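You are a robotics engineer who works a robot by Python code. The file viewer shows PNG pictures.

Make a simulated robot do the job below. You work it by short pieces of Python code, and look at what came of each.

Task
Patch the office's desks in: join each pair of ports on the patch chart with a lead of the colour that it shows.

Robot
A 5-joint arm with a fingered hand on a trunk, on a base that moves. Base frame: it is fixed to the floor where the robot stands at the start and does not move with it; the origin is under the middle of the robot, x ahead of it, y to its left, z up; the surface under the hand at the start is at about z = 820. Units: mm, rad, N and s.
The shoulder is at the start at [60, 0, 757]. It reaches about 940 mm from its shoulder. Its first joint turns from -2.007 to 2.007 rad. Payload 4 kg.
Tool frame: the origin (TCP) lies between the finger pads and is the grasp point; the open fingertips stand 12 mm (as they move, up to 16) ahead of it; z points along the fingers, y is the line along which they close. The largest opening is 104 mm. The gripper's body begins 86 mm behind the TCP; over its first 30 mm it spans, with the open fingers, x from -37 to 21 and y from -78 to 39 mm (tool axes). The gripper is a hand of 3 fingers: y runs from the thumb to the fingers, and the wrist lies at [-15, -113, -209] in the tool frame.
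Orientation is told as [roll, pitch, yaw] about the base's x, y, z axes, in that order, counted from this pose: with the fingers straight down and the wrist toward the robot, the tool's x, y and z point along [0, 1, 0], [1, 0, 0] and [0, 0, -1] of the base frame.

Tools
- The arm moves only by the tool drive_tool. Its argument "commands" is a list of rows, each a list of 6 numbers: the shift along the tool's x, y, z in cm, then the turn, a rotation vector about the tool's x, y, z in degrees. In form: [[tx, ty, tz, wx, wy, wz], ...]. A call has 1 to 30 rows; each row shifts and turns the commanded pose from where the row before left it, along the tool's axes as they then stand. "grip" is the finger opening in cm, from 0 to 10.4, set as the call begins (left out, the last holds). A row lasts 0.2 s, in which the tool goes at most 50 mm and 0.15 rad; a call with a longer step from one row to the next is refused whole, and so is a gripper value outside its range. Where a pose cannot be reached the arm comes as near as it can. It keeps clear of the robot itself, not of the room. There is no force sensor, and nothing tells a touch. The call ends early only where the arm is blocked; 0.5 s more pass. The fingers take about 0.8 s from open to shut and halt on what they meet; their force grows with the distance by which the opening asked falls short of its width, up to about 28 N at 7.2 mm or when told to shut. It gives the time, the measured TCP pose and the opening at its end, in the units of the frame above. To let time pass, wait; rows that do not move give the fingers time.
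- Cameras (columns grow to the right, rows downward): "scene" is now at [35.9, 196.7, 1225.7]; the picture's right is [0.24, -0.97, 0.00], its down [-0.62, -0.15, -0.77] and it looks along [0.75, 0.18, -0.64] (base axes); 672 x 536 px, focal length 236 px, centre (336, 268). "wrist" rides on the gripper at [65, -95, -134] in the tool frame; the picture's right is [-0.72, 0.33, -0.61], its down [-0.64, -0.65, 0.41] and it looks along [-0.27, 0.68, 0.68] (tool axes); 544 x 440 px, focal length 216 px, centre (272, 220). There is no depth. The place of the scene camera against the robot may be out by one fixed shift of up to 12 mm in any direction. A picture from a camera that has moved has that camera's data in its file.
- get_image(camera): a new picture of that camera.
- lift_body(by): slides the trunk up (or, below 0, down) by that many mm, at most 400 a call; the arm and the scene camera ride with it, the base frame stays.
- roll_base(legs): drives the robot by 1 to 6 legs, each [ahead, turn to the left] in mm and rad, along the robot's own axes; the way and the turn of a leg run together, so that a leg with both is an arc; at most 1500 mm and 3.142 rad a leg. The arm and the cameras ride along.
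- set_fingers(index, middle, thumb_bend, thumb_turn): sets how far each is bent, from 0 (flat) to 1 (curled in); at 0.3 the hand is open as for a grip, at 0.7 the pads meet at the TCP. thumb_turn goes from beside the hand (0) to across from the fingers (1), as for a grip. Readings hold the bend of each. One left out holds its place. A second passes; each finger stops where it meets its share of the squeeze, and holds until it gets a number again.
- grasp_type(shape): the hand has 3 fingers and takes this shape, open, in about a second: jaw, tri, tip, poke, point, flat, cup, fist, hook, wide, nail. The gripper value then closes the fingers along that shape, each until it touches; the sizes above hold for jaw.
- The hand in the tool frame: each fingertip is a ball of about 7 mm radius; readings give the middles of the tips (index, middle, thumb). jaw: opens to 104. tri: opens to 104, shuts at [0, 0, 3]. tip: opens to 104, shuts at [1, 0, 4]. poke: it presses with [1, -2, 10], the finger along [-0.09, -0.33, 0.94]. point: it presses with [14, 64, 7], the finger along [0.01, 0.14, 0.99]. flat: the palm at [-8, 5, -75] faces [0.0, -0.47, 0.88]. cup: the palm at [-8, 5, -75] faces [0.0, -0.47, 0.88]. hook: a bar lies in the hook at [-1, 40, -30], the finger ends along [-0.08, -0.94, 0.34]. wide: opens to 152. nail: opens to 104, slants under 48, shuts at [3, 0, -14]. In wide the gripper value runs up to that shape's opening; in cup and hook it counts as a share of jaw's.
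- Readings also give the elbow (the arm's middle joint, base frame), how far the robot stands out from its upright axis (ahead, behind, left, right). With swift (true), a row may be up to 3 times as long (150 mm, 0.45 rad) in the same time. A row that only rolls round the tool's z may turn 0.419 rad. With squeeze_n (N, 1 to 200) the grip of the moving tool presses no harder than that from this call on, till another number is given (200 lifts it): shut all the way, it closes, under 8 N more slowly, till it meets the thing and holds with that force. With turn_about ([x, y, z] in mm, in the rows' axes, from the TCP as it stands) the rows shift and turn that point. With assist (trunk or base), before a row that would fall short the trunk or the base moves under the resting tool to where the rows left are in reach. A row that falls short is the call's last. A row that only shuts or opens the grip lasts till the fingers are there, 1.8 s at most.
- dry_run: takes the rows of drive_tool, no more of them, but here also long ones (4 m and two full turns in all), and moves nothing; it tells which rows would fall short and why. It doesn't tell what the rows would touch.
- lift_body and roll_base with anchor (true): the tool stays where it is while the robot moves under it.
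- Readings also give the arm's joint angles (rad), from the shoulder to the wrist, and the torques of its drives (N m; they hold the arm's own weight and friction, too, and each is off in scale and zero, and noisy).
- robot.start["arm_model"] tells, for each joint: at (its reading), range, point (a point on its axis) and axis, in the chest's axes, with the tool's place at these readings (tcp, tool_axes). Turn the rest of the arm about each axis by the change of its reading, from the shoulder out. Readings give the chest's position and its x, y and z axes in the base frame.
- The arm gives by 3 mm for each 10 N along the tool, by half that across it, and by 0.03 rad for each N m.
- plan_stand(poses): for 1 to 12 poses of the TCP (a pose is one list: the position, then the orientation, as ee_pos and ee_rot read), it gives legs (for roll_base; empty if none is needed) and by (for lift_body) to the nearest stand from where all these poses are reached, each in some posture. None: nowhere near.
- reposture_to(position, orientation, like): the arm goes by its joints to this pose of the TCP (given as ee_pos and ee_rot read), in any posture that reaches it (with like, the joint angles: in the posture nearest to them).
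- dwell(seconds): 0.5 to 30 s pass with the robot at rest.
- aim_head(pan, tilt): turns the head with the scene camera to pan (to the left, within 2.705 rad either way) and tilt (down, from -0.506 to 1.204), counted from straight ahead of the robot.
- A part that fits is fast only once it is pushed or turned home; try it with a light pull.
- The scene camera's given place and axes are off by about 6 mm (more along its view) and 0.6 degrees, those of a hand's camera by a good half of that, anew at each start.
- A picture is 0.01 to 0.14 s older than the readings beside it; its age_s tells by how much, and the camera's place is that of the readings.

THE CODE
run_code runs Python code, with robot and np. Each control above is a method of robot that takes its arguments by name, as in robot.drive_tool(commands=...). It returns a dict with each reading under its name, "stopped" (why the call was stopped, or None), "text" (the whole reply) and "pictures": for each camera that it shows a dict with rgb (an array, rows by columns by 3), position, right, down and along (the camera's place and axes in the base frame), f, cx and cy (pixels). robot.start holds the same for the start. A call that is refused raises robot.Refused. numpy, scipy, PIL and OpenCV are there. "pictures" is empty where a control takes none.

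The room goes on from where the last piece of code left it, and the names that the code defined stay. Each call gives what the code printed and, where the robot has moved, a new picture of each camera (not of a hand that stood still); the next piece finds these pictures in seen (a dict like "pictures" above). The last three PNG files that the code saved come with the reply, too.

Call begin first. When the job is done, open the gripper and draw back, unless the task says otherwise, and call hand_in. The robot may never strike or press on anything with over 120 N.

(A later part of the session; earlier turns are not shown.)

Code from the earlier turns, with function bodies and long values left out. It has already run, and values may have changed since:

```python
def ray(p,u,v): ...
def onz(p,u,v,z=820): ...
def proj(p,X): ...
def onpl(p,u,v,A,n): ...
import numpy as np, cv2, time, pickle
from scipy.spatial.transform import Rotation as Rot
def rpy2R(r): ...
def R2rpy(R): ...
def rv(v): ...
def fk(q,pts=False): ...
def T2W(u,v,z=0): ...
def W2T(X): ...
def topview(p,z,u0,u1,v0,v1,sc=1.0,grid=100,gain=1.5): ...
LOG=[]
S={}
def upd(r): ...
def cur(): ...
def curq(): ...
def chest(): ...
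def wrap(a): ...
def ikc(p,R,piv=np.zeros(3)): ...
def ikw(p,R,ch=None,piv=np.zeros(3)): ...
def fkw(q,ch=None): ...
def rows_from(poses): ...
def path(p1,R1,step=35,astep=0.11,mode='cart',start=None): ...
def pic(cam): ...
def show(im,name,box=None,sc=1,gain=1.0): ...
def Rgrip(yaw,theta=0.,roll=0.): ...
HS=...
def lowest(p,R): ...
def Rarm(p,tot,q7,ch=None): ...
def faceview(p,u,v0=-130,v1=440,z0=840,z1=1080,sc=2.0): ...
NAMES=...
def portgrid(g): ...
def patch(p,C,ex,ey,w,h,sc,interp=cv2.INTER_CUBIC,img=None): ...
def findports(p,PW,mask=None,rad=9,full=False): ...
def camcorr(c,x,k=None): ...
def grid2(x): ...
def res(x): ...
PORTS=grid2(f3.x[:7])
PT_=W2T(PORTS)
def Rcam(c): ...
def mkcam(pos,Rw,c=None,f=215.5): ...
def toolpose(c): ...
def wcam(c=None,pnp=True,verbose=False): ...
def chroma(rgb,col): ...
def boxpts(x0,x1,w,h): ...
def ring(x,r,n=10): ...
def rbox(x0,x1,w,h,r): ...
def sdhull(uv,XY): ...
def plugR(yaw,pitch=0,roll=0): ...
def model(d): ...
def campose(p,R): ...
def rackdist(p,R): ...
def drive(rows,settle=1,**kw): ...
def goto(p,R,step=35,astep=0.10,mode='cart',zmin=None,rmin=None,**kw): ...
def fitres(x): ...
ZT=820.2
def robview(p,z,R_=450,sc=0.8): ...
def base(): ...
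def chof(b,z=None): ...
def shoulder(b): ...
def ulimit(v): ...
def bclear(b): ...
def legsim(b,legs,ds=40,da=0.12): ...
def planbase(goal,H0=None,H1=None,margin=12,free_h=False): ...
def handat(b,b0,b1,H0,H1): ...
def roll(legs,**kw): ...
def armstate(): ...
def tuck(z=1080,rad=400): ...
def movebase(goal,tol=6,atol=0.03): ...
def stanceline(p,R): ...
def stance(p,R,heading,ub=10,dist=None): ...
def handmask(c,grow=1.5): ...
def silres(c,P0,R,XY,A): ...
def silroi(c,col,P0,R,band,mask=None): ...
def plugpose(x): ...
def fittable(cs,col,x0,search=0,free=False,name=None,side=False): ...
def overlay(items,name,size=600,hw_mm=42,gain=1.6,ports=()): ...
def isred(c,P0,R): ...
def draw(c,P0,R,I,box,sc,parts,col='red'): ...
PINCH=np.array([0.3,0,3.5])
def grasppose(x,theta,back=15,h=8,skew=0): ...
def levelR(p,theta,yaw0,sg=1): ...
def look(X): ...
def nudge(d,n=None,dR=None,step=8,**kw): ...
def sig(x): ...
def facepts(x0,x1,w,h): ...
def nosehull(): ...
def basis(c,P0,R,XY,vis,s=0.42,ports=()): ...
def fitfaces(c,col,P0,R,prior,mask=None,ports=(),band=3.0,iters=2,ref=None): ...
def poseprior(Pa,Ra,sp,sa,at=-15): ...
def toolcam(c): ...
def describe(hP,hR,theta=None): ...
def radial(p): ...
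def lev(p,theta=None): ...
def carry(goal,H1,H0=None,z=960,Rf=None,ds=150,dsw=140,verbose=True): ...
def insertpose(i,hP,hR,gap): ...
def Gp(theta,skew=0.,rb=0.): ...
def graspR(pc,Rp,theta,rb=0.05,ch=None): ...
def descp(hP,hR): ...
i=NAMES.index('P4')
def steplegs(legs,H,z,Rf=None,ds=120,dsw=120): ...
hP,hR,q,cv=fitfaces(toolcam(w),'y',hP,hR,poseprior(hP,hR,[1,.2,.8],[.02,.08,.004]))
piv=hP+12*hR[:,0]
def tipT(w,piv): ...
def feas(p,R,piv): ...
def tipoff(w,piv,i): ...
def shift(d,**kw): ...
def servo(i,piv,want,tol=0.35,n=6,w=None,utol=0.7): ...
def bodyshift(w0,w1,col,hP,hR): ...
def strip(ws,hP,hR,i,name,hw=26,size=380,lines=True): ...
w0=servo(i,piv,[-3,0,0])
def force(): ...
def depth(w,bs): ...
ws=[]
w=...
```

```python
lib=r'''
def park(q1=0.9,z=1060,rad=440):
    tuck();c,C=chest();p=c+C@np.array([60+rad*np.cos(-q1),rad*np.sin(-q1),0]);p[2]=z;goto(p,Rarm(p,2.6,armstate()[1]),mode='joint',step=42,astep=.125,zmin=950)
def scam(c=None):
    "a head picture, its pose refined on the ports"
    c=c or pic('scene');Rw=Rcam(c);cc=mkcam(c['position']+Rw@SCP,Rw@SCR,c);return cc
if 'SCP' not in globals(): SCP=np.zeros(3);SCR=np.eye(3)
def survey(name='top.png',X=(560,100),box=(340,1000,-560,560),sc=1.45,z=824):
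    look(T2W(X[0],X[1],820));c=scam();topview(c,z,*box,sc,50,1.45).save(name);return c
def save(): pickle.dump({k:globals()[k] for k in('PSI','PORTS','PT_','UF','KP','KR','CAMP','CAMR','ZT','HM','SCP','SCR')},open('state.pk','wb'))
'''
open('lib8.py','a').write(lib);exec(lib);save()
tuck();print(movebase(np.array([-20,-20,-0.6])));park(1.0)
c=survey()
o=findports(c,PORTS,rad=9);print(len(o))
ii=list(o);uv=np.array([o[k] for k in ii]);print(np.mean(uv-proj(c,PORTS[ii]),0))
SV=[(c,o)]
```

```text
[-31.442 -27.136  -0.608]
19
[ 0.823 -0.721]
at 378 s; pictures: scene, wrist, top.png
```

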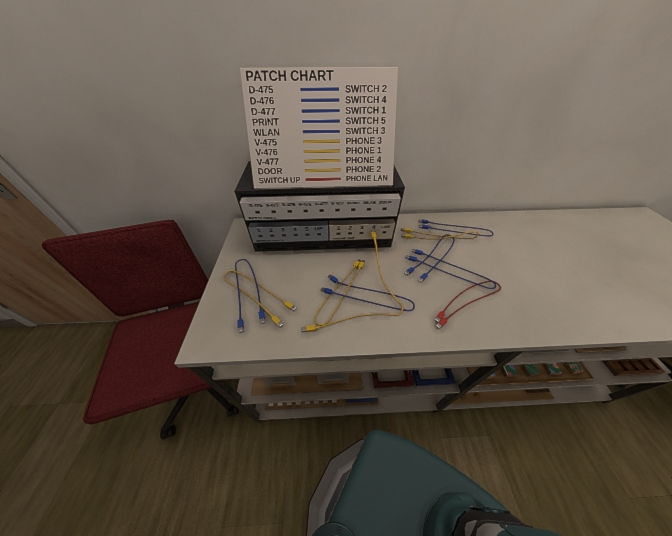

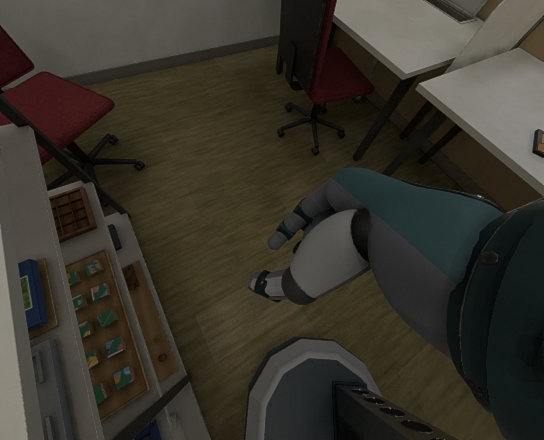

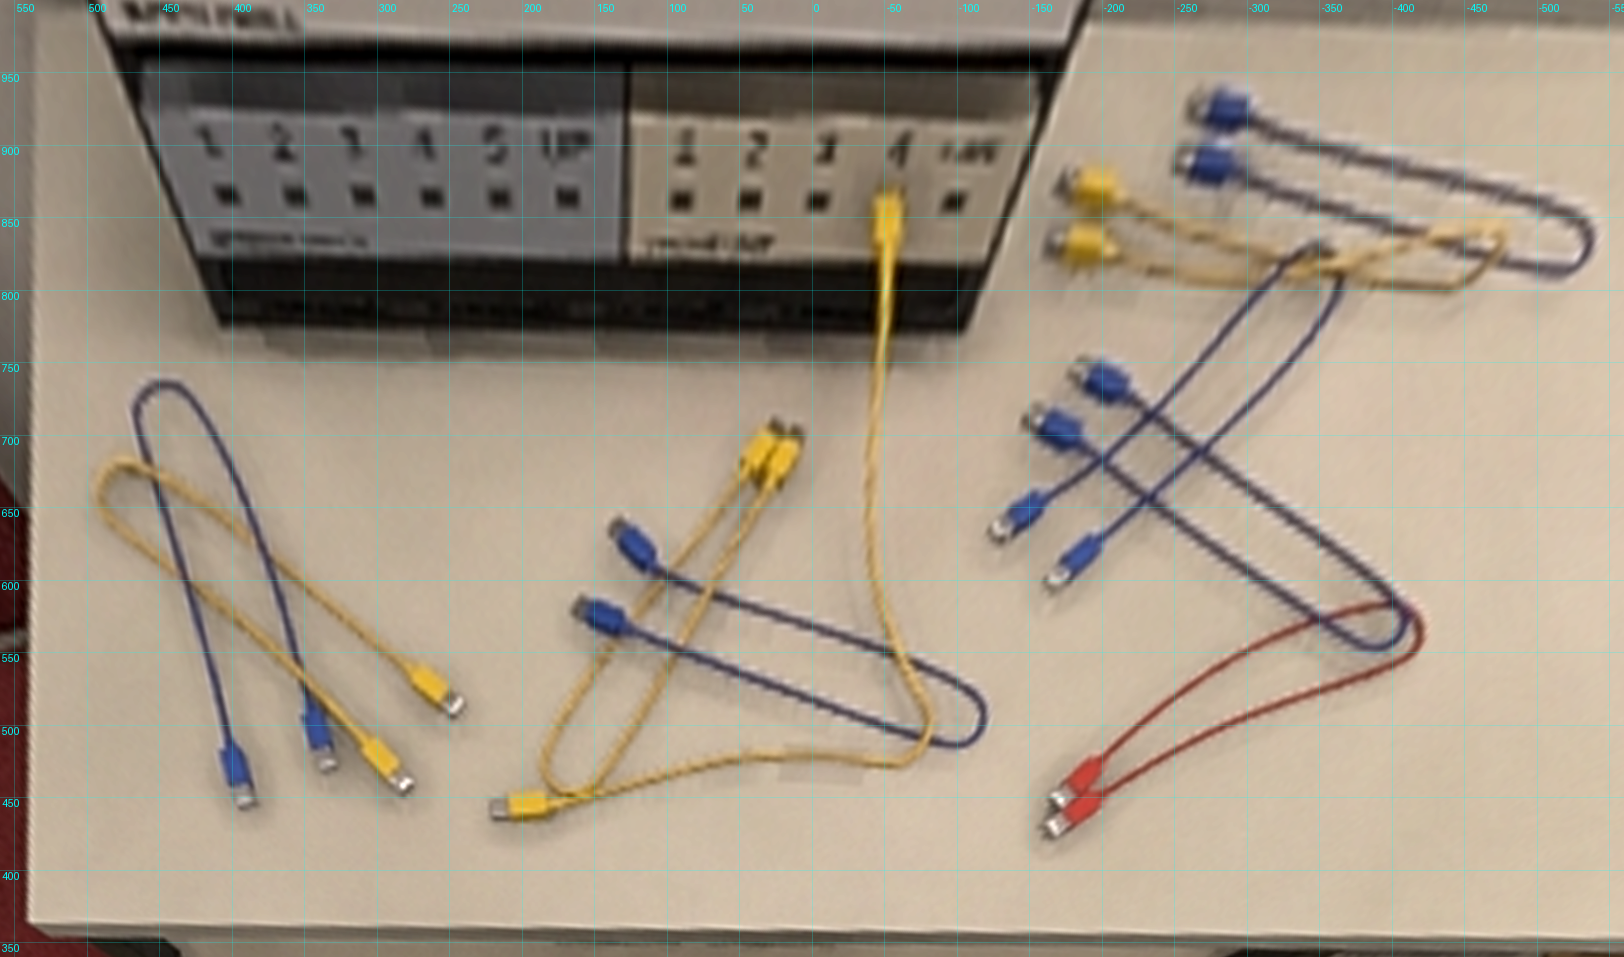

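```python
lib=r'''
if 'DONE' not in globals(): DONE={'P4':'y'}
rng=np.random.default_rng(1)
def rampclear(p,R):
    "height of the hand over the cords that stand out of plugged ports"
    X=W2T(p+HS[:,:3]@R.T);m=999.
    for n in DONE:
        P=PT_[NAMES.index(n)];L=200 if P[2]<950 else 260
        h=np.interp(X[:,0],[P[0]-50-L,P[0]-50-L*.4,P[0]-50,P[0]],[ZT+6,ZT+(P[2]-ZT)*.72,P[2]+3,P[2]+6]);dv=np.maximum(np.abs(X[:,1]-P[1])-10-(P[0]-X[:,0]).clip(0,300)*.1,0)
        m=min(m,(np.hypot(np.maximum(X[:,2]-h,0),dv)-HS[:,3]).min())
    return m
def freepix(uv):
    u,v=uv;return (70<u<222 and 110<v<395) or (222<=u<340 and 335<v<400) or (222<=u<330 and 60<v<150)
def viewpose(X,Rref=None,other=None,n=1500,zlo=25,dist=175):
    "a pose that shows X near the current posture; other: a view direction to differ from"
    q0=curq() if Rref is None else ikw(X+[0,0,40],Rref)[0];t0=q0[1:4].sum();best=None
    for k in range(n):
        p=X+[rng.uniform(-90,90),rng.uniform(-90,90),rng.uniform(25,130)];tot=np.clip(t0+rng.normal()*.3,1.6,3.3);q7=np.clip(q0[4]+rng.normal()*.6,-2,2)
        R=Rarm(p,tot,q7);c=campose(p,R);d=X-c['position'];D=np.linalg.norm(d)
        if d@c['along']<60 or not freepix(proj(c,X)): continue
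        cost=abs(tot-t0)+.5*abs(q7-q0[4])+abs(D-dist)/60+max(0,.55+d[2]/D)*4
        if other is not None: cost+=max(0,.65-np.arccos(np.clip(other@d/D,-1,1)))*8
        if best and cost>best[0]: continue
        if lowest(p,R)[0]<ZT+zlo or rackdist(p,R)[0]<15 or rampclear(p,R)<8 or not ikw(p,R)[1]: continue
        best=(cost,p,R,d/D)
    if best is None: raise ValueError('no view')
    return best[1:]
def safe(poses,zlo,rm=8,ramp=None): return all(lowest(*x)[0]>=zlo and rackdist(*x)[0]>=rm and (ramp is None or rampclear(*x)>=ramp) for x in poses[1:-1])
def travel(p,R,zlo=ZT+15,step=40,astep=.115,**kw):
    "free move; goes over higher points where the straight way is too low"
    p=np.asarray(p,float);p0,R0_=cur();zl=min(zlo,lowest(p0,R0_)[0]-1,lowest(p,R)[0]-1);rm=min(8,rackdist(p0,R0_)[0]-1,rackdist(p,R)[0]-1);rp=min(5,rampclear(p0,R0_)-2,rampclear(p,R)-2)
    for up,back in((0,0),(40,0),(90,0),(90,40),(150,40),(200,80),(260,120)):
        for mode in('cart','joint'):
            try:
                if up==0: wps=[(p,R,mode)]
                else:
                    zz=min(p0[2],p[2])+up;wps=[]
                    for pp,RR in((p0,R0_),(p,R)):
                        q=ikw(pp,RR)[0];e=pp[:2]-T2W(*shoulder(base()),0)[:2];a=np.r_[pp[:2]-e/np.linalg.norm(e)*back,max(zz,pp[2])];wps.append((a,Rarm(a,q[1:4].sum(),q[4]),'cart' if not wps else mode))
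                    wps.append((p,R,'cart'))
                st=(p0,R0_);al=[st]
                for a,Ra,m in wps: al+=path(a,Ra,step,astep,m,start=st)[1][1:];st=al[-1]
                if not safe(al,zl,rm,rp): continue
            except ValueError: continue
            for a,Ra,m in wps:
                if np.linalg.norm(a-cur()[0])>4 or a is p or Rot.from_matrix(Ra.T@cur()[1]).magnitude()>.03: goto(a,Ra,step,astep,m,settle=int(a is p),**kw);kw={}
            return
    raise ValueError('no safe way')
def gpose(x,sg,theta,back,rb=0.05,ch=None,hmin=8.3):
    P0,Rp=plugpose(x);pc=P0-Rp[:,0]*back;pc[2]=max(pc[2],ZT+hmin)
    R,sk=graspR(pc,Rp if sg>0 else Rp@rv([0,0,np.pi]),theta,rb,ch);return pc-R@PINCH,R,wrap(sk)
def pickplan(x,ch=None,back=13,thetas=range(-32,57,4)):
    best=None
    for sg in(1,-1):
        for th in thetas:
            p,R,sk=gpose(x,sg,np.radians(th),back,ch=ch)
            if abs(sk)>.6: continue
            q,ok,_,err=ikw(p,R,ch)
            if not ok or abs(err)>.01 or not ikw(p+[0,0,50],R,ch)[1] or rackdist(p,R)[0]<10: continue
            cost=abs(sk)*6+abs(th-10)/100+max(0,-th-15)/30+max(0,8-rampclear(p,R))/30+max(0,.6-q[2])
            if best is None or cost<best[0]: best=(cost,sg,np.radians(th),sk)
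    return best
def zoomtop(c,X,name='a.png',hw=90,sc=5,z=826): topview(c,z,X[0]-hw,X[0]+hw,X[1]-hw,X[1]+hw,sc,20,1.5).save(name)
'''
open('lib9.py','w').write(lib);exec(lib)
print(movebase(np.array([0,-400,-0.3])))
X=T2W(465,-205,826);vp=viewpose(X,Rarm(X,2.5,0));travel(*vp[:2]);w=wcam(verbose=True)
zoomtop(w,(475,-210),hw=100,sc=4.5)
```

```text
[  -0.2   -401.658   -0.283]
pnp 6 [-0.606  0.468  0.936] [-0.649 -1.281  0.401] rms 0.025815285391441328
at 392 s; pictures: scene, wrist, a.png
```

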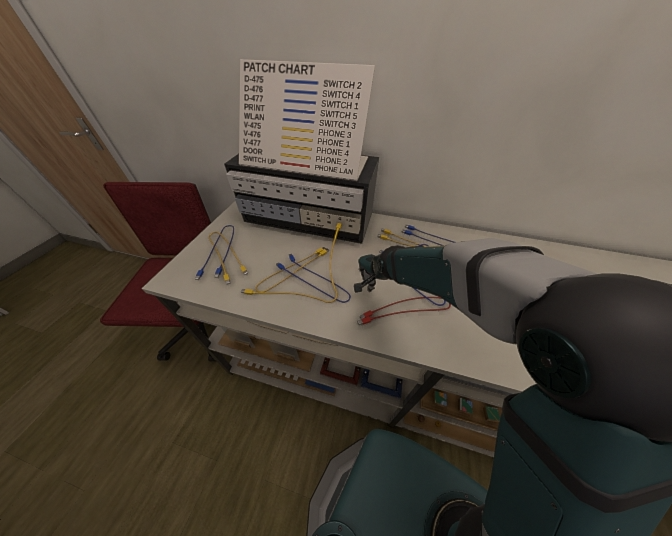

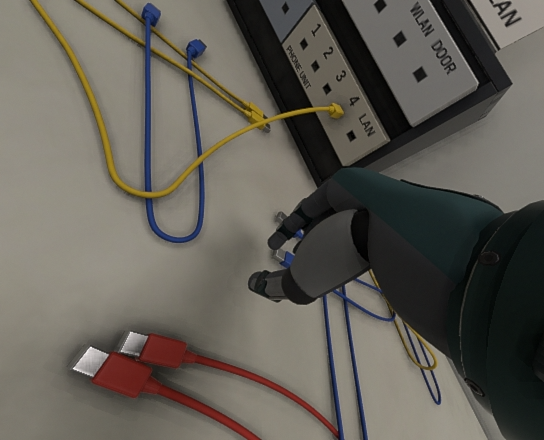

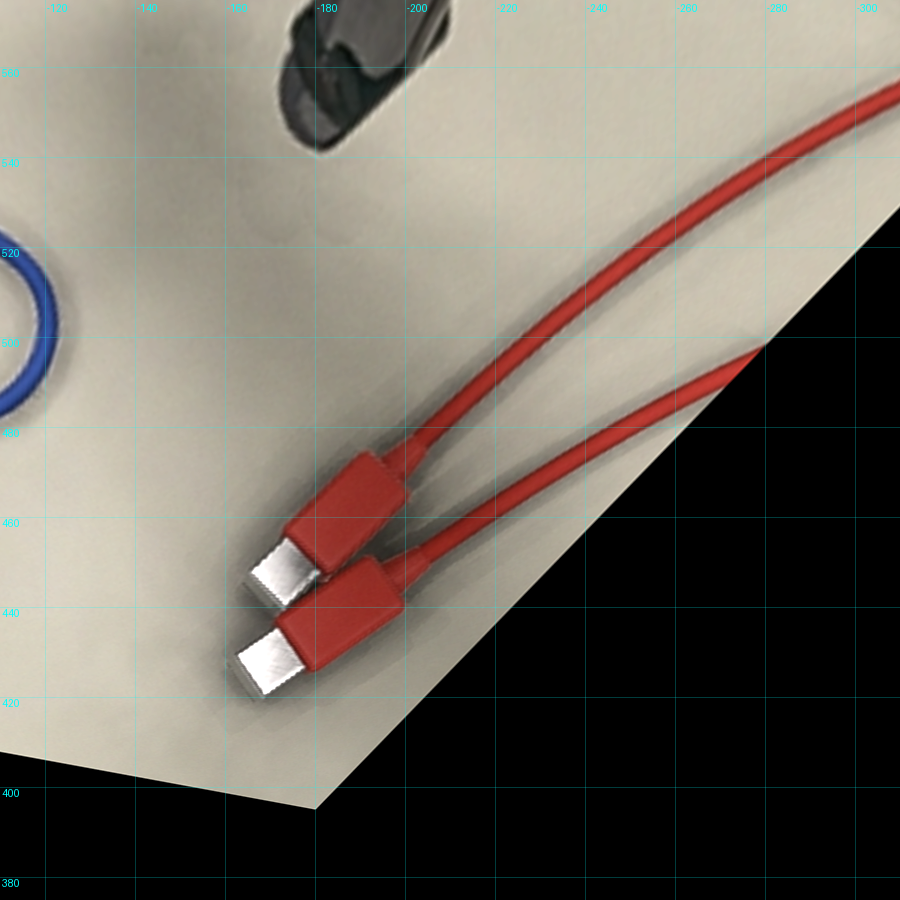

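```python
lib=r'''
def push(a,b,R,tip=2,h=8.6,up=35):
    "lower a fingertip to the table at a (u,v) and draw it to b"
    t=np.array(S['fingertips'][tip]);q=ikw(T2W(a[0],a[1],ZT+h)-R@t,R)[0];tot,q7=q[1:4].sum(),q[4]
    def at(X,z):
        P=T2W(X[0],X[1],z);Rr=R
        for _ in range(3): Rr=Rarm(P-Rr@t,tot,q7)
        return P-Rr@t,Rr
    travel(*at(a,ZT+up));w=wcam();p,Rr=at(a,ZT+up);e=p-w['tp']
    p0,R0_=cur();rows=path(p0+e+[0,0,h-up],Rr,step=8,start=(p0,ikw(p0,R0_)[2]))[0];drive(rows)
    w=wcam();print('tip at',W2T(w['tp']+w['tR']@t))
    d=at(b,ZT+h)[0]-w['tp'];nudge(d,step=6);w2=wcam();nudge([0,0,up],step=12)
    return w,w2
'''
open('lib9.py','a').write(lib);exec(lib)
X=T2W(480,-212,828);R=levelR(X,np.radians(-10),2.2)[0]
wa,wb=push((470,-217),(492,-196),R)
vp=viewpose(T2W(460,-180,826));travel(*vp[:2]);w=wcam();zoomtop(w,(475,-190),hw=100,sc=4)
show(np.hstack([show(c,None,(180,190,360,370),3,1.4) for c in(wa,wb)]),'b.png')
```

```text
tip at [ 470.583 -216.151  830.338]
at 398 s; pictures: scene, wrist, a.png, b.png
```

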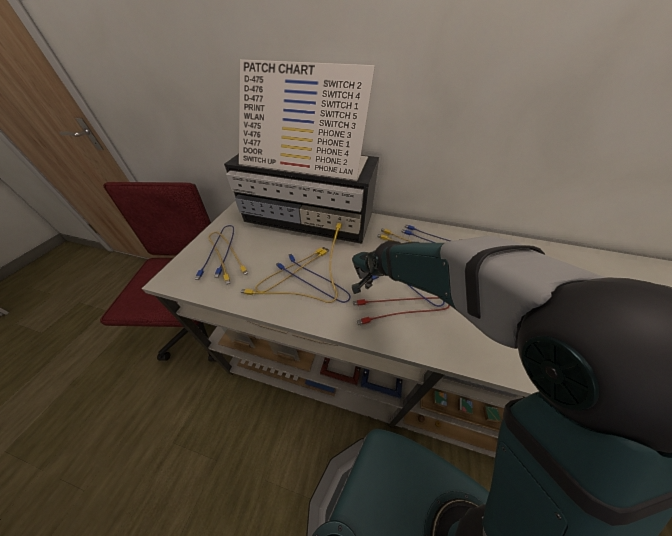

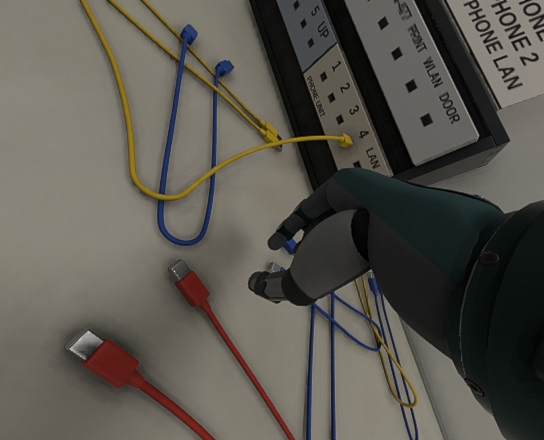

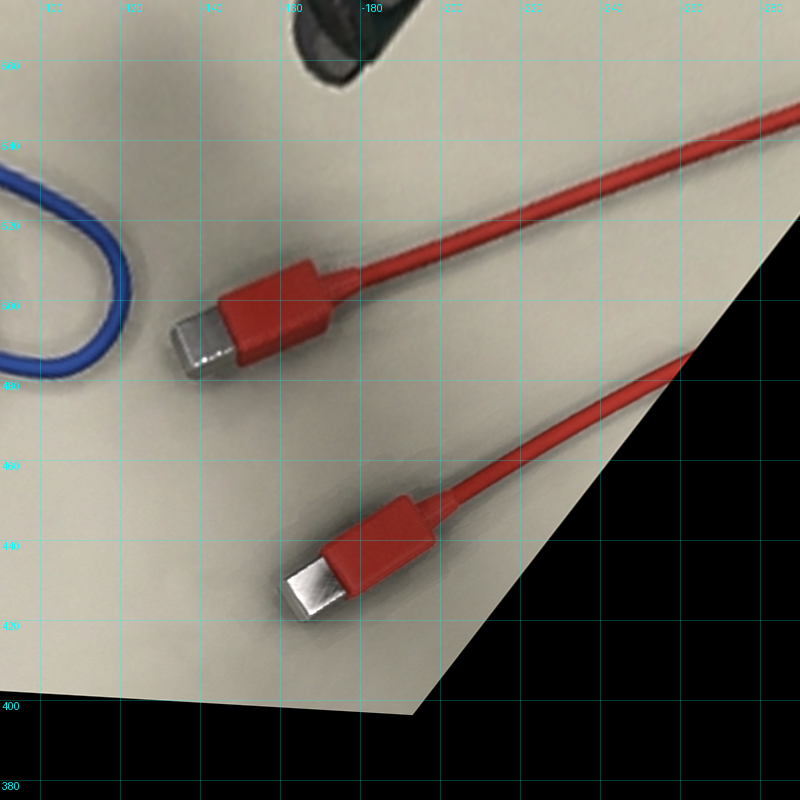

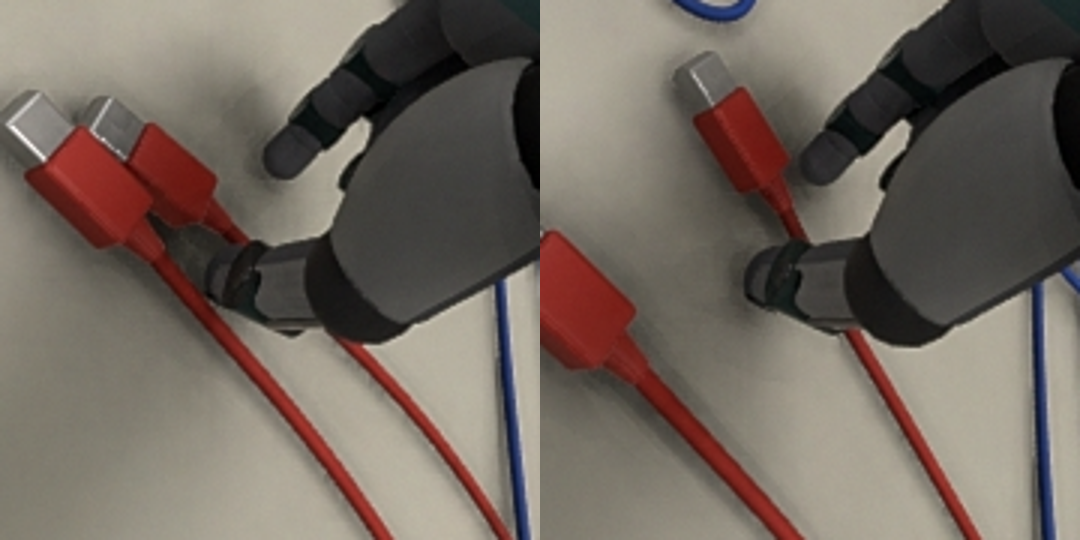

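```python
X=T2W(495,-185,828);R=levelR(X,np.radians(0),2.0)[0]
wa,wb=push((491,-188),(556,-172),R)
lib=r'''
def observe(col,g,Rref=None,two=True,search=12,name='a.png',side=False):
    "g: u,v of the body's front and its yaw"
    X=T2W(g[0]-8*np.cos(g[2]),g[1]-8*np.sin(g[2]),826);vp=viewpose(X,Rref);travel(*vp[:2]);cs=[wcam()]
    x,q=fittable(cs,col,g[:3],search=search)
    if two:
        X=plugpose(x)[0];vp=viewpose(X,Rref,other=vp[2]);travel(*vp[:2]);cs.append(wcam());x,q=fittable(cs,col,x,free=True)
    print('plug',np.round(x[:2],1),'yaw %.1f lift %.1f pitch %.1f roll %.1f'%(np.degrees(x[2]),x[3],np.degrees(x[4]),np.degrees(x[5])),'rms %.2f'%q)
    if name: overlay([(c,)+plugpose(x) for c in cs],name,size=500,hw_mm=55)
    return x,cs
'''
open('lib9.py','a').write(lib);exec(lib)
vp=viewpose(T2W(555,-150,826));travel(*vp[:2]);w=wcam();zoomtop(w,(540,-170),hw=130,sc=3)
```

```text
tip at [ 492.611 -187.539  829.327]
at 406 s; pictures: scene, wrist, a.png
```

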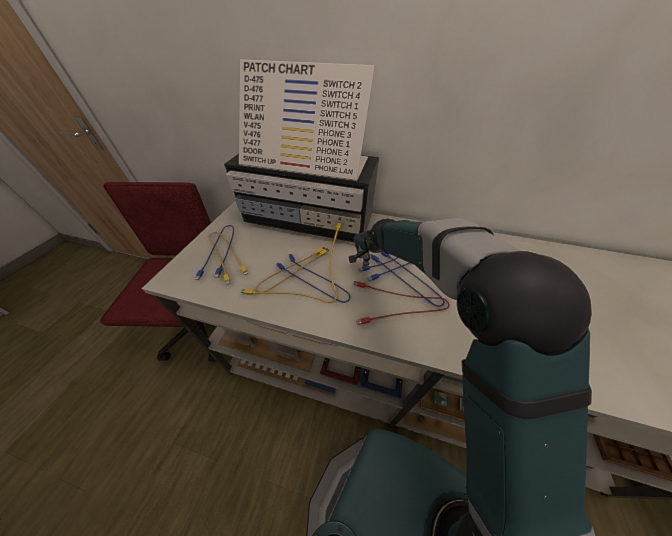

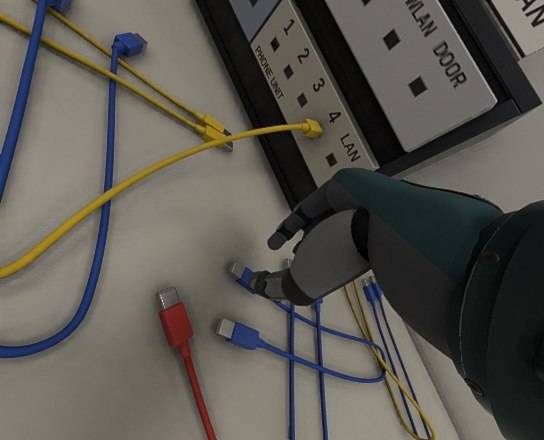

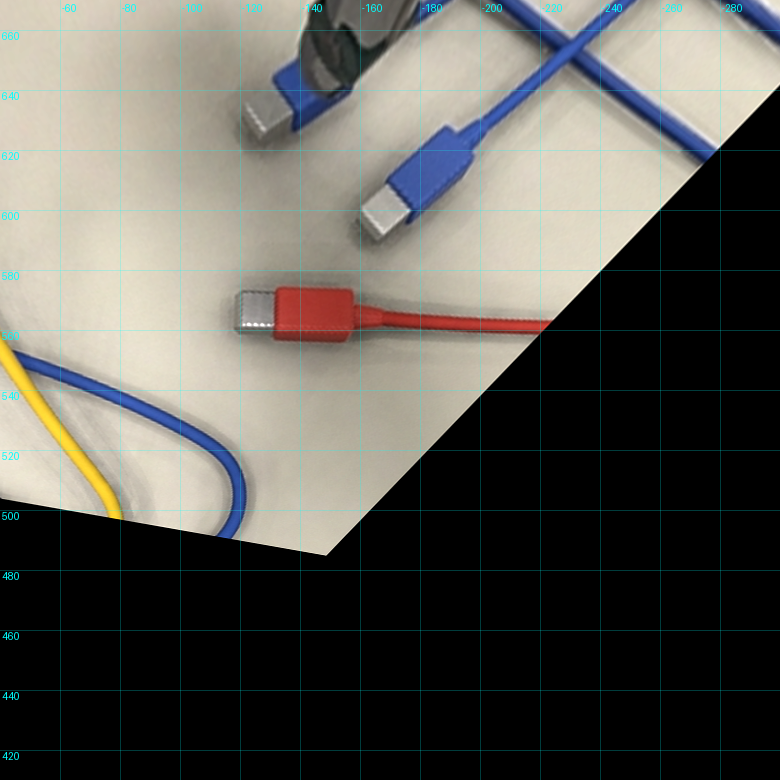

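```python
lib=open('lib5.py').read()
lib=lib.replace("def planbase(goal,H0=None,H1=None,margin=12,free_h=False):","def planbase(goal,H0=None,H1=None,margin=12,b0=None,cost_=False):").replace("b0=base();goal=np.array(goal,float);best=None;m0","b0=base() if b0 is None else np.array(b0,float);goal=np.array(goal,float);best=None;m0").replace("    return best[1]\ndef handat","    return best if cost_ else best[1]\ndef handat")
lib=lib.replace("itertools.product((0,50,110,200),(0,50,110,200))","itertools.product((0,50,110,200,300),(0,50,110,200))")
open('lib5.py','w').write(lib);exec(lib)
lib=r'''
TG=np.radians(55)
def stancefor(p,R,heading,tmax=665,tmin=430,margin=14):
    for ub in range(60,-400,-5):
        b,t=stance(p,R,heading,ub=ub)
        if t>tmax or t<0: return None
        if bclear(b)>=margin and t>=tmin and (ub<=15 or t>tmax-45): return b
def nominal(lean=52,skew=2.5,roll=1.5,pinch=(-15.5,-1.1,2.2)):
    hR=Gp(np.radians(lean),np.radians(skew),np.radians(roll)).T;return PINCH-hR@np.array(pinch),hR
def insstance(i,hP=None,hR=None,heading=-0.5):
    if hP is None: hP,hR=nominal()
    p,R=insertpose(i,hP,hR,-12)
    for h in(heading,heading/2,0):
        b=stancefor(p,R,h,tmax=672,margin=10)
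        if b is not None: return b
    raise ValueError('no stand')
def pickstance(x,i=None,theta=TG,skew=0.03):
    P0,Rp=plugpose(x);R=Rp@Gp(theta,skew,.05);p=P0-15*Rp[:,0]-R@PINCH;a=stanceline(p,R)[1];rad=np.arctan2(a[1],a[0]);out=[]
    for h in sorted({max(rad-1.6,-1.5),max(rad-1.2,-1.0),min(rad+1.3,1.45),0.,rad}):
        b=stancefor(p,R,h)
        if b is None or abs(rad-h)>1.65: continue
        if i is None: c=planbase(b,cost_=True)[0]
        else:
            try: c=planbase(insstance(i),*handline(W2T(p),i),b0=b,cost_=True)[0]
            except ValueError: c=1e5
        out.append((c,b))
    out.sort(key=lambda o:o[0]);return out[0][1]
def handline(X,i): return np.array([np.clip(X[0],540,600),X[1]]),np.array([600,PT_[i][1]+30])
def grab(col,x,cs,sg=1,theta=TG,back=15,sq=18,op=2.7,lift=45,name='b.png'):
    if abs(S['opening']-op*10)>4: drive([[0]*6],grip=op,settle=0)
    gp,R,sk=gpose(x,sg,theta,back);print('skew %.1f'%np.degrees(sk),'q',ikw(gp,R)[0])
    travel(gp+[0,0,28],R);w=wcam();nudge(gp+[0,0,7]-w['tp'],step=8);w=wcam()
    x,q=fittable(cs+[w],col,x,free=len(cs)>1);gp,R,sk=gpose(x,sg,theta,back)
    nudge(gp-w['tp'],step=4);w=wcam();e=gp-w['tp']
    if np.abs(e[:2]).max()>1.2 or abs(e[2])>0.8: nudge(e*[1,1,.8],step=4);w=wcam()
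    P0,Rp=plugpose(x);hP=w['tR'].T@(P0-w['tp']);hR=w['tR'].T@Rp
    if sg>0: print('before closing:',descp(hP,hR))
    drive([[0]*6]*3,grip=0,squeeze_n=sq);w1=wcam(pnp=False);nudge([0,0,lift],step=10);w2=wcam(pnp=False);print('opening',S['opening'],S['fingertips'][::2])
    if name: overlay([(toolcam(c),hP,hR) for c in(w,w1,w2)],name,size=420,hw_mm=30)
    return hP,hR
def inhand(col,hP,hR,w=None,name=None,loose=1.):
    w=w or wcam(pnp=False);lean=np.degrees(np.arccos(-(hR.T@[0,0,1])[2]));pin=hR.T@(PINCH-hP)
    Pa,Ra=nominal(lean,pinch=(pin[0],-1.1,pin[2]))
    P,R,q,cv=fitfaces(toolcam(w),col,Pa,Ra,poseprior(Pa,Ra,[2,.2*loose,.8],[.02*loose,.12,.007*loose]),iters=3)
    print('in hand:',descp(P,R),'rms %.0f'%q)
    if name: overlay([(toolcam(w),P,R)],name,size=520,hw_mm=26)
    return P,R,w
'''
open('lib10.py','w').write(lib);exec(lib)
x,q=fittable(w,'r',[565,-131,1.55],search=6);print(x,q)
i=NAMES.index('PLAN');t0=time.time();print(insstance(i));b=pickstance(x,i);print(b,time.time()-t0,planbase(insstance(i),*handline(x,i),b0=b))
tuck();print(movebase(b))
R=gpose(x,1,TG,15)[1];x,cs=observe('r',x,Rref=R,search=6)
hP,hR=grab('r',x,cs)
```

```text
[ 565.482 -131.249    1.527    0.       0.       0.   ] 0.05629818348791182
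[ 25.    497.936  -0.5  ]
[  15.    -816.383    1.45 ] 9.69163703918457 [(0, np.float64(0.14273777568909796)), (np.float64(683.6924811978643), 0), (0, np.float64(-3.059259464805483)), (np.float64(-687.2608920247077), 0), (0, np.float64(0.966521689116385)), (110, 0)]
[  11.051 -809.035    1.441]
plug [ 566.  -131.2] yaw 87.6 lift -0.5 pitch -0.1 roll 1.6 rms 0.05
skew 0.5 q [ 0.657  0.979  1.279 -0.224  1.152]
before closing: pinch [-15.8    1.01   2.72] skew 0.5 roll 3.1 lean 55.2
opening 26.9 [[0.1, 19.6, 4.0], [0.5, -21.8, 2.9]]
at 437 s; pictures: scene, wrist, a.png, b.png
```

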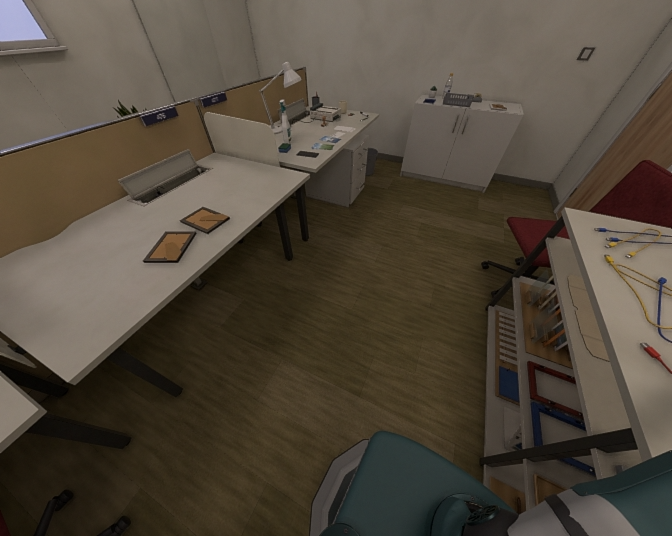

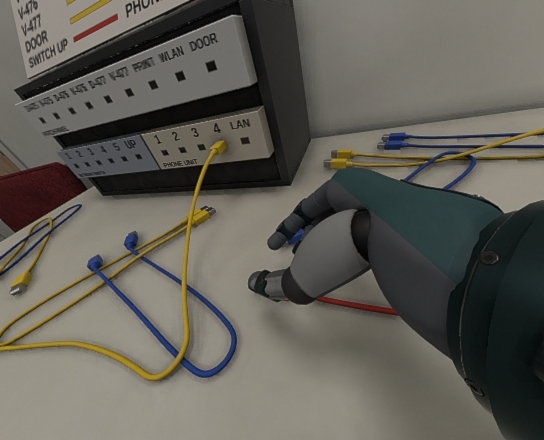

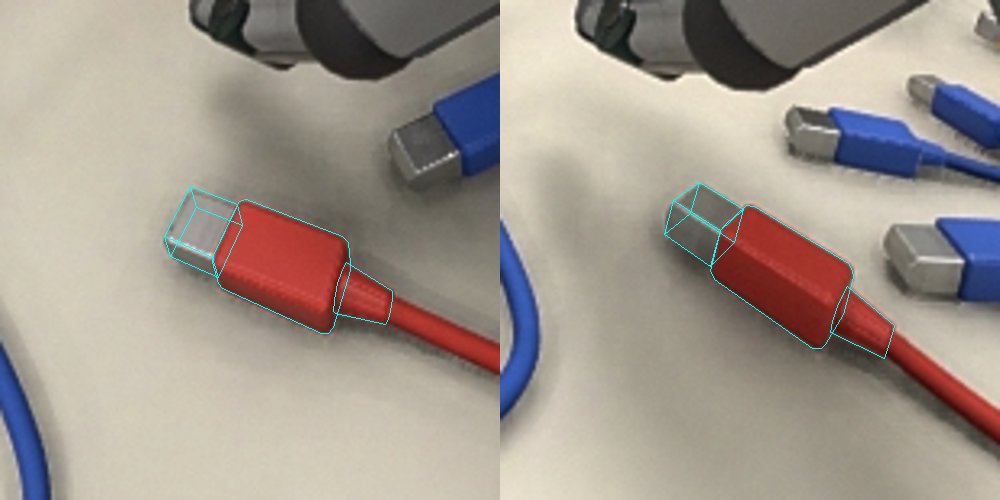

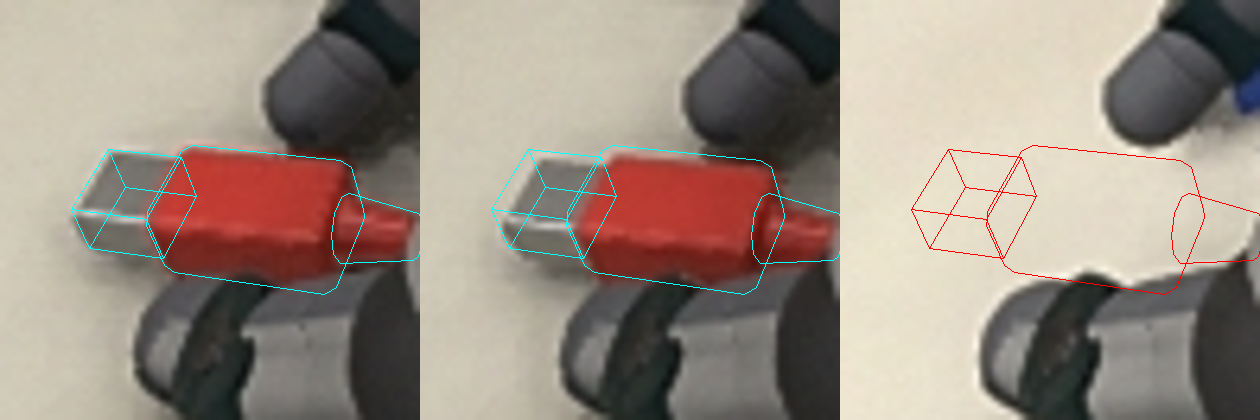

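```python
for L in LOG[-7:]: print({k:v for k,v in L.items() if k in('time_s','ee_pos','opening','bend','fingertips','joint torques','stopped') or k not in LOG[1]})
print(S['text'])
```

```text
{'stopped': None, 'time_s': 423.5, 'ee_pos': [613.5, 166.0, 862.8], 'opening': 28.4, 'bend': [0.59, 0.93, 0.59, 1.0], 'fingertips': [[0.1, 19.6, 4.0], [-8.8, -4.1, -48.0], [-1.0, -21.1, 3.3]], 'joint torques': [0.47, -23.03, 0.01, -8.79, -0.02, -1.13, -0.02], "joints allow a turn about the tool's z of": [0.0, 0.0]}
{'stopped': None, 'time_s': 425.2, 'ee_pos': [556.7, 175.0, 878.5], 'opening': 28.4, 'bend': [0.59, 0.93, 0.59, 1.0], 'fingertips': [[0.1, 19.6, 4.0], [-8.8, -4.1, -48.0], [-1.0, -21.1, 3.3]], 'joint torques': [-0.21, -21.59, 0.06, -8.89, -0.03, -1.1, 0.09], "joints allow a turn about the tool's z of": [0.0, 0.0]}
{'stopped': None, 'time_s': 427.3, 'ee_pos': [572.4, 112.8, 861.0], 'opening': 28.4, 'bend': [0.59, 0.93, 0.59, 1.0], 'fingertips': [[0.1, 19.6, 4.0], [-8.8, -4.1, -48.0], [-1.0, -21.1, 3.3]], 'joint torques': [0.23, -19.83, 0.01, -8.73, -0.04, -1.11, -0.03], "joints allow a turn about the tool's z of": [0.0, 0.0]}
{'stopped': None, 'time_s': 428.2, 'ee_pos': [572.4, 114.4, 837.2], 'opening': 28.4, 'bend': [0.59, 0.93, 0.59, 1.0], 'fingertips': [[0.1, 19.6, 4.0], [-8.8, -4.1, -48.0], [-1.0, -21.1, 3.3]], 'joint torques': [0.1, -21.24, 0.16, -8.3, -0.04, -1.1, 0.05], "joints allow a turn about the tool's z of": [0.0, 0.0]}
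{'stopped': None, 'time_s': 429.1, 'ee_pos': [571.5, 111.9, 830.4], 'opening': 28.8, 'bend': [0.59, 0.93, 0.59, 1.0], 'fingertips': [[0.1, 19.6, 4.0], [-9.0, -3.9, -47.7], [1.0, -21.2, 2.5]], 'joint torques': [-0.57, -18.39, 0.18, -6.55, -0.03, -0.33, -0.09], "joints allow a turn about the tool's z of": [0.0, 0.0]}
{'stopped': None, 'time_s': 435.0, 'ee_pos': [572.7, 114.4, 831.2], 'opening': 27.4, 'bend': [0.59, 0.93, 0.6, 1.0], 'fingertips': [[0.1, 19.6, 4.0], [-9.4, -4.8, -46.9], [0.5, -21.8, 2.9]], 'joint torques': [0.65, -16.44, -0.06, -4.84, -0.03, 0.45, -0.33], "joints allow a turn about the tool's z of": [0.0, 0.0]}
{'stopped': None, 'time_s': 436.6, 'ee_pos': [572.6, 114.4, 873.0], 'opening': 26.9, 'bend': [0.59, 0.93, 0.6, 1.0], 'fingertips': [[0.1, 19.6, 4.0], [-9.4, -4.8, -46.9], [0.5, -21.8, 2.9]], 'joint torques': [0.21, -20.79, 0.0, -8.34, -0.04, -0.94, 0.0], "joints allow a turn about the tool's z of": [0.0, 0.0]}
time_s: 436.6
ee_pos: [572.6, 114.4, 873.0]
ee_rot: [0.961, -0.025, 0.425]
opening: 26.9
shape: tip
bend: [0.59, 0.93, 0.6, 1.0]
fingertips: [[0.1, 19.6, 4.0], [-9.4, -4.8, -46.9], [0.5, -21.8, 2.9]]
joint angles: [0.656, 0.902, 0.0, 1.29, 0.0, -0.162, 1.152]
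joint torques: [0.21, -20.79, 0.0, -8.34, -0.04, -0.94, 0.0]
elbow: [441.8, -389.6, 1153.6]
joints allow a turn about the tool's z of: [0.0, 0.0]
trunk travel left (down, up): [-487.0, 503.0]
robot x, y, heading: [364.1, -722.4, 1.897]
stands out: [742.0, 286.0, 326.0, 513.0]
chest position: [366.0, -721.6, 973.5]
chest axes: [[-0.3213, 0.947, 0.0], [-0.947, -0.3213, 0.0], [0.0, 0.0, 1.0]]
head pan, tilt: [0.552, 0.822]
at 437 s; pictures: none, as the robot has not moved
```

```python
lib=open('lib10.py').read()
old=lib[lib.index("def grab("):lib.index("def inhand(")]
new=r'''def grab(col,x,cs,sg=1,theta=TG,back=15,hold=0.9,op=2.7,lift=45,name='b.png',rb=0.015,hmin=8.6):
    drive([[0]*6],grip=op,squeeze_n=200,settle=0)
    gp,R,sk=gpose(x,sg,theta,back,rb,hmin=hmin);print('skew %.1f'%np.degrees(sk),'q',ikw(gp,R)[0])
    travel(gp+[0,0,28],R);w=wcam();t6=S['joint torques'][5];nudge(gp+[0,0,7]-w['tp'],step=8);w=wcam();t6=min(t6,S['joint torques'][5])
    x,q=fittable(cs+[w],col,x,free=len(cs)>1);gp,R,sk=gpose(x,sg,theta,back,rb,hmin=hmin)
    nudge(gp+[0,0,.5]-w['tp'],step=4);w=wcam()
    for k in range(4):
        e=gp-w['tp'];touch=S['joint torques'][5]-t6>0.33
        if touch: e[2]=0.6
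        if not touch and np.abs(e[:2]).max()<1.2 and abs(e[2])<0.7: break
        if touch: gp[2]=w['tp'][2]+.4
        nudge(e*[.8,.8,.8],step=4);w=wcam()
    P0,Rp=plugpose(x);hP=w['tR'].T@(P0-w['tp']);hR=w['tR'].T@Rp
    print('before closing:',descp(hP,hR),'wrist',round(S['joint torques'][5]-t6,2))
    drive([[0]*6]*3,grip=hold);w1=wcam(pnp=False)
    if S['opening']>18: raise RuntimeError('did not close %s'%S['opening'])
    nudge([0,0,lift],step=10);w2=wcam(pnp=False);print('opening',S['opening'],S['fingertips'][::2])
    if name: overlay([(toolcam(c),hP,hR) for c in(w,w1,w2)],name,size=420,hw_mm=30)
    return hP,hR
'''
lib=lib.replace(old,new).replace("R=Rp@Gp(theta,skew,.05)","R=Rp@Gp(theta,skew,.015)");open('lib10.py','w').write(lib);exec(lib)
drive([[0]*6],grip=3.4,squeeze_n=200)
hP,hR=grab('r',x,cs)
hP,hR,w=inhand('r',hP,hR,name='a.png')
```

```text
skew -0.2 q [ 0.657  0.977  1.269 -0.188  1.181]
before closing: pinch [-15.83  -0.01   3.56] skew -0.3 roll 0.7 lean 54.8 wrist 0.1
opening 12.5 [[1.9, 11.0, 4.2], [1.5, -13.9, 2.2]]
in hand: pinch [-16.18  -1.27   2.07] skew 0.8 roll -0.9 lean 56.7 rms 13
at 447 s; pictures: scene, wrist, b.png, a.png
```

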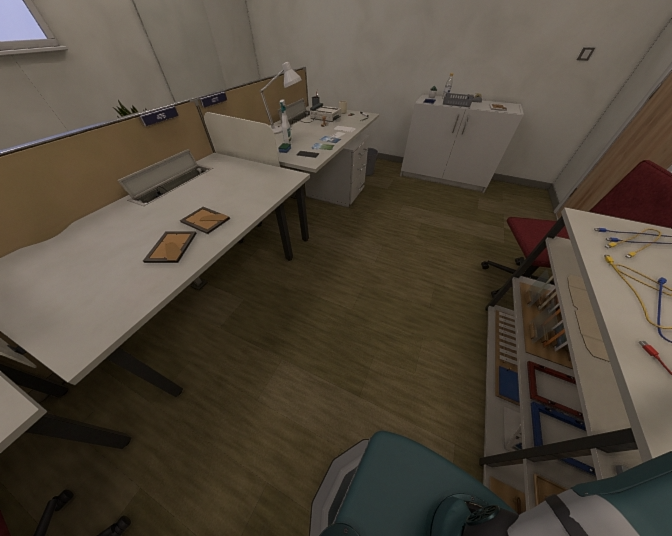

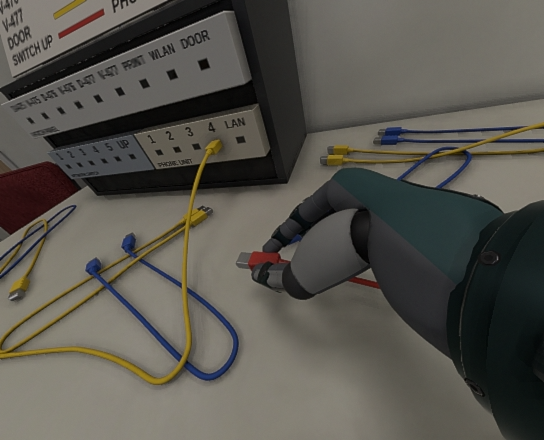

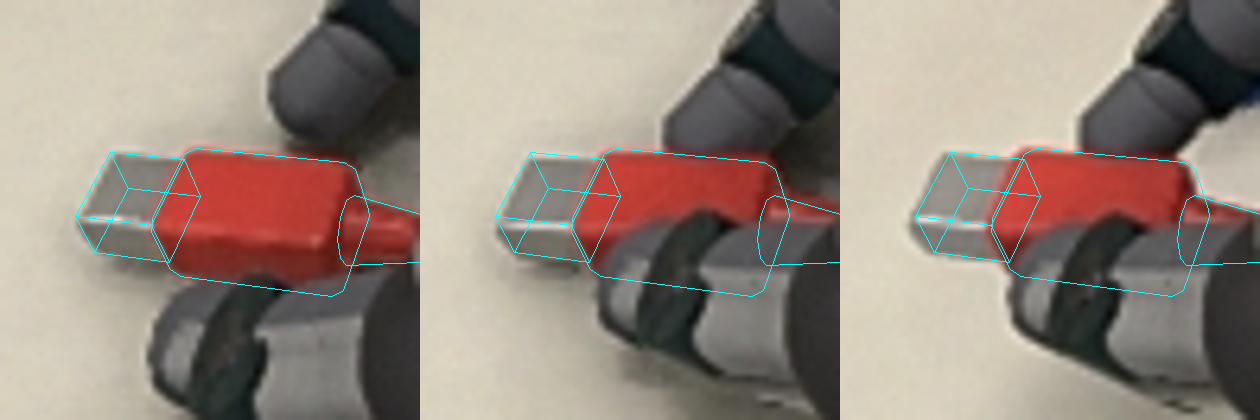

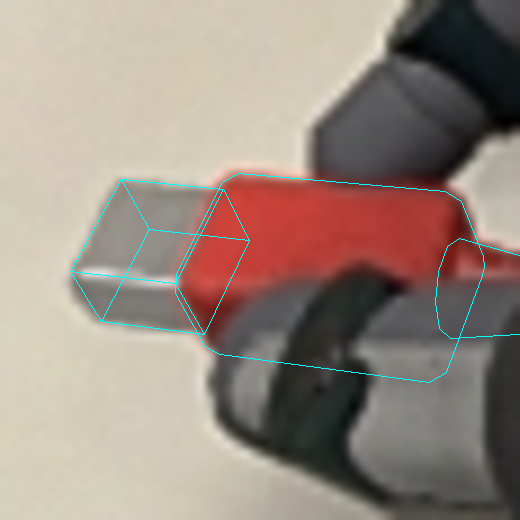

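```python
lib=r'''
def bring(i,col,hP,hR,z=965,goal=None,H=None):
    t0=time.time();ts=S['time_s'];Rf=lambda p: lev(p,np.radians(85));X=W2T(cur()[0]);H0,H1=H or handline(X,i)
    goal=insstance(i) if goal is None else goal
    p=T2W(X[0],X[1],max(X[2],z-40));goto(p,lev(p,np.radians(70)),step=25,settle=0)
    carry(goal,H1,H0,z=z,Rf=Rf,ds=190,dsw=190)
    p=T2W(660,PT_[i][1]+40,max(PT_[i][2],935)+15);goto(p,lev(p,np.radians(60)),step=30,rmin=15)
    print('base',base(),'goal',goal,'wall %.0f sim %.0f'%(time.time()-t0,S['time_s']-ts))
    hP,hR,w=inhand(col,hP,hR,name='a.png');piv=hP+12*hR[:,0];print('stand:',ikw(*insertpose(i,hP,hR,-6),None,piv)[::3],ikw(*insertpose(i,hP,hR,-15),None,piv)[1])
    return hP,hR,w
'''
open('lib10.py','a').write(lib);exec(lib)
hP,hR,wh=bring(i,'r',hP,hR)
```

```text
legs [[0.0, 0.15], [679.9, 0.0], [0.0, -3.05], [-683.56, 0.0], [0.0, 0.97], [110.0, 0.0]]
base [ 25.435 493.188  -0.506] goal [ 25.    497.936  -0.5  ] wall 147 sim 83
in hand: pinch [-17.89  -1.24   3.38] skew 2.0 roll -0.8 lean 45.6 rms 19
stand: (array([0.227, 0.921, 1.019, 0.234, 1.072]), np.float64(-0.030929094381761866)) True
at 530 s; pictures: scene, wrist, a.png
```

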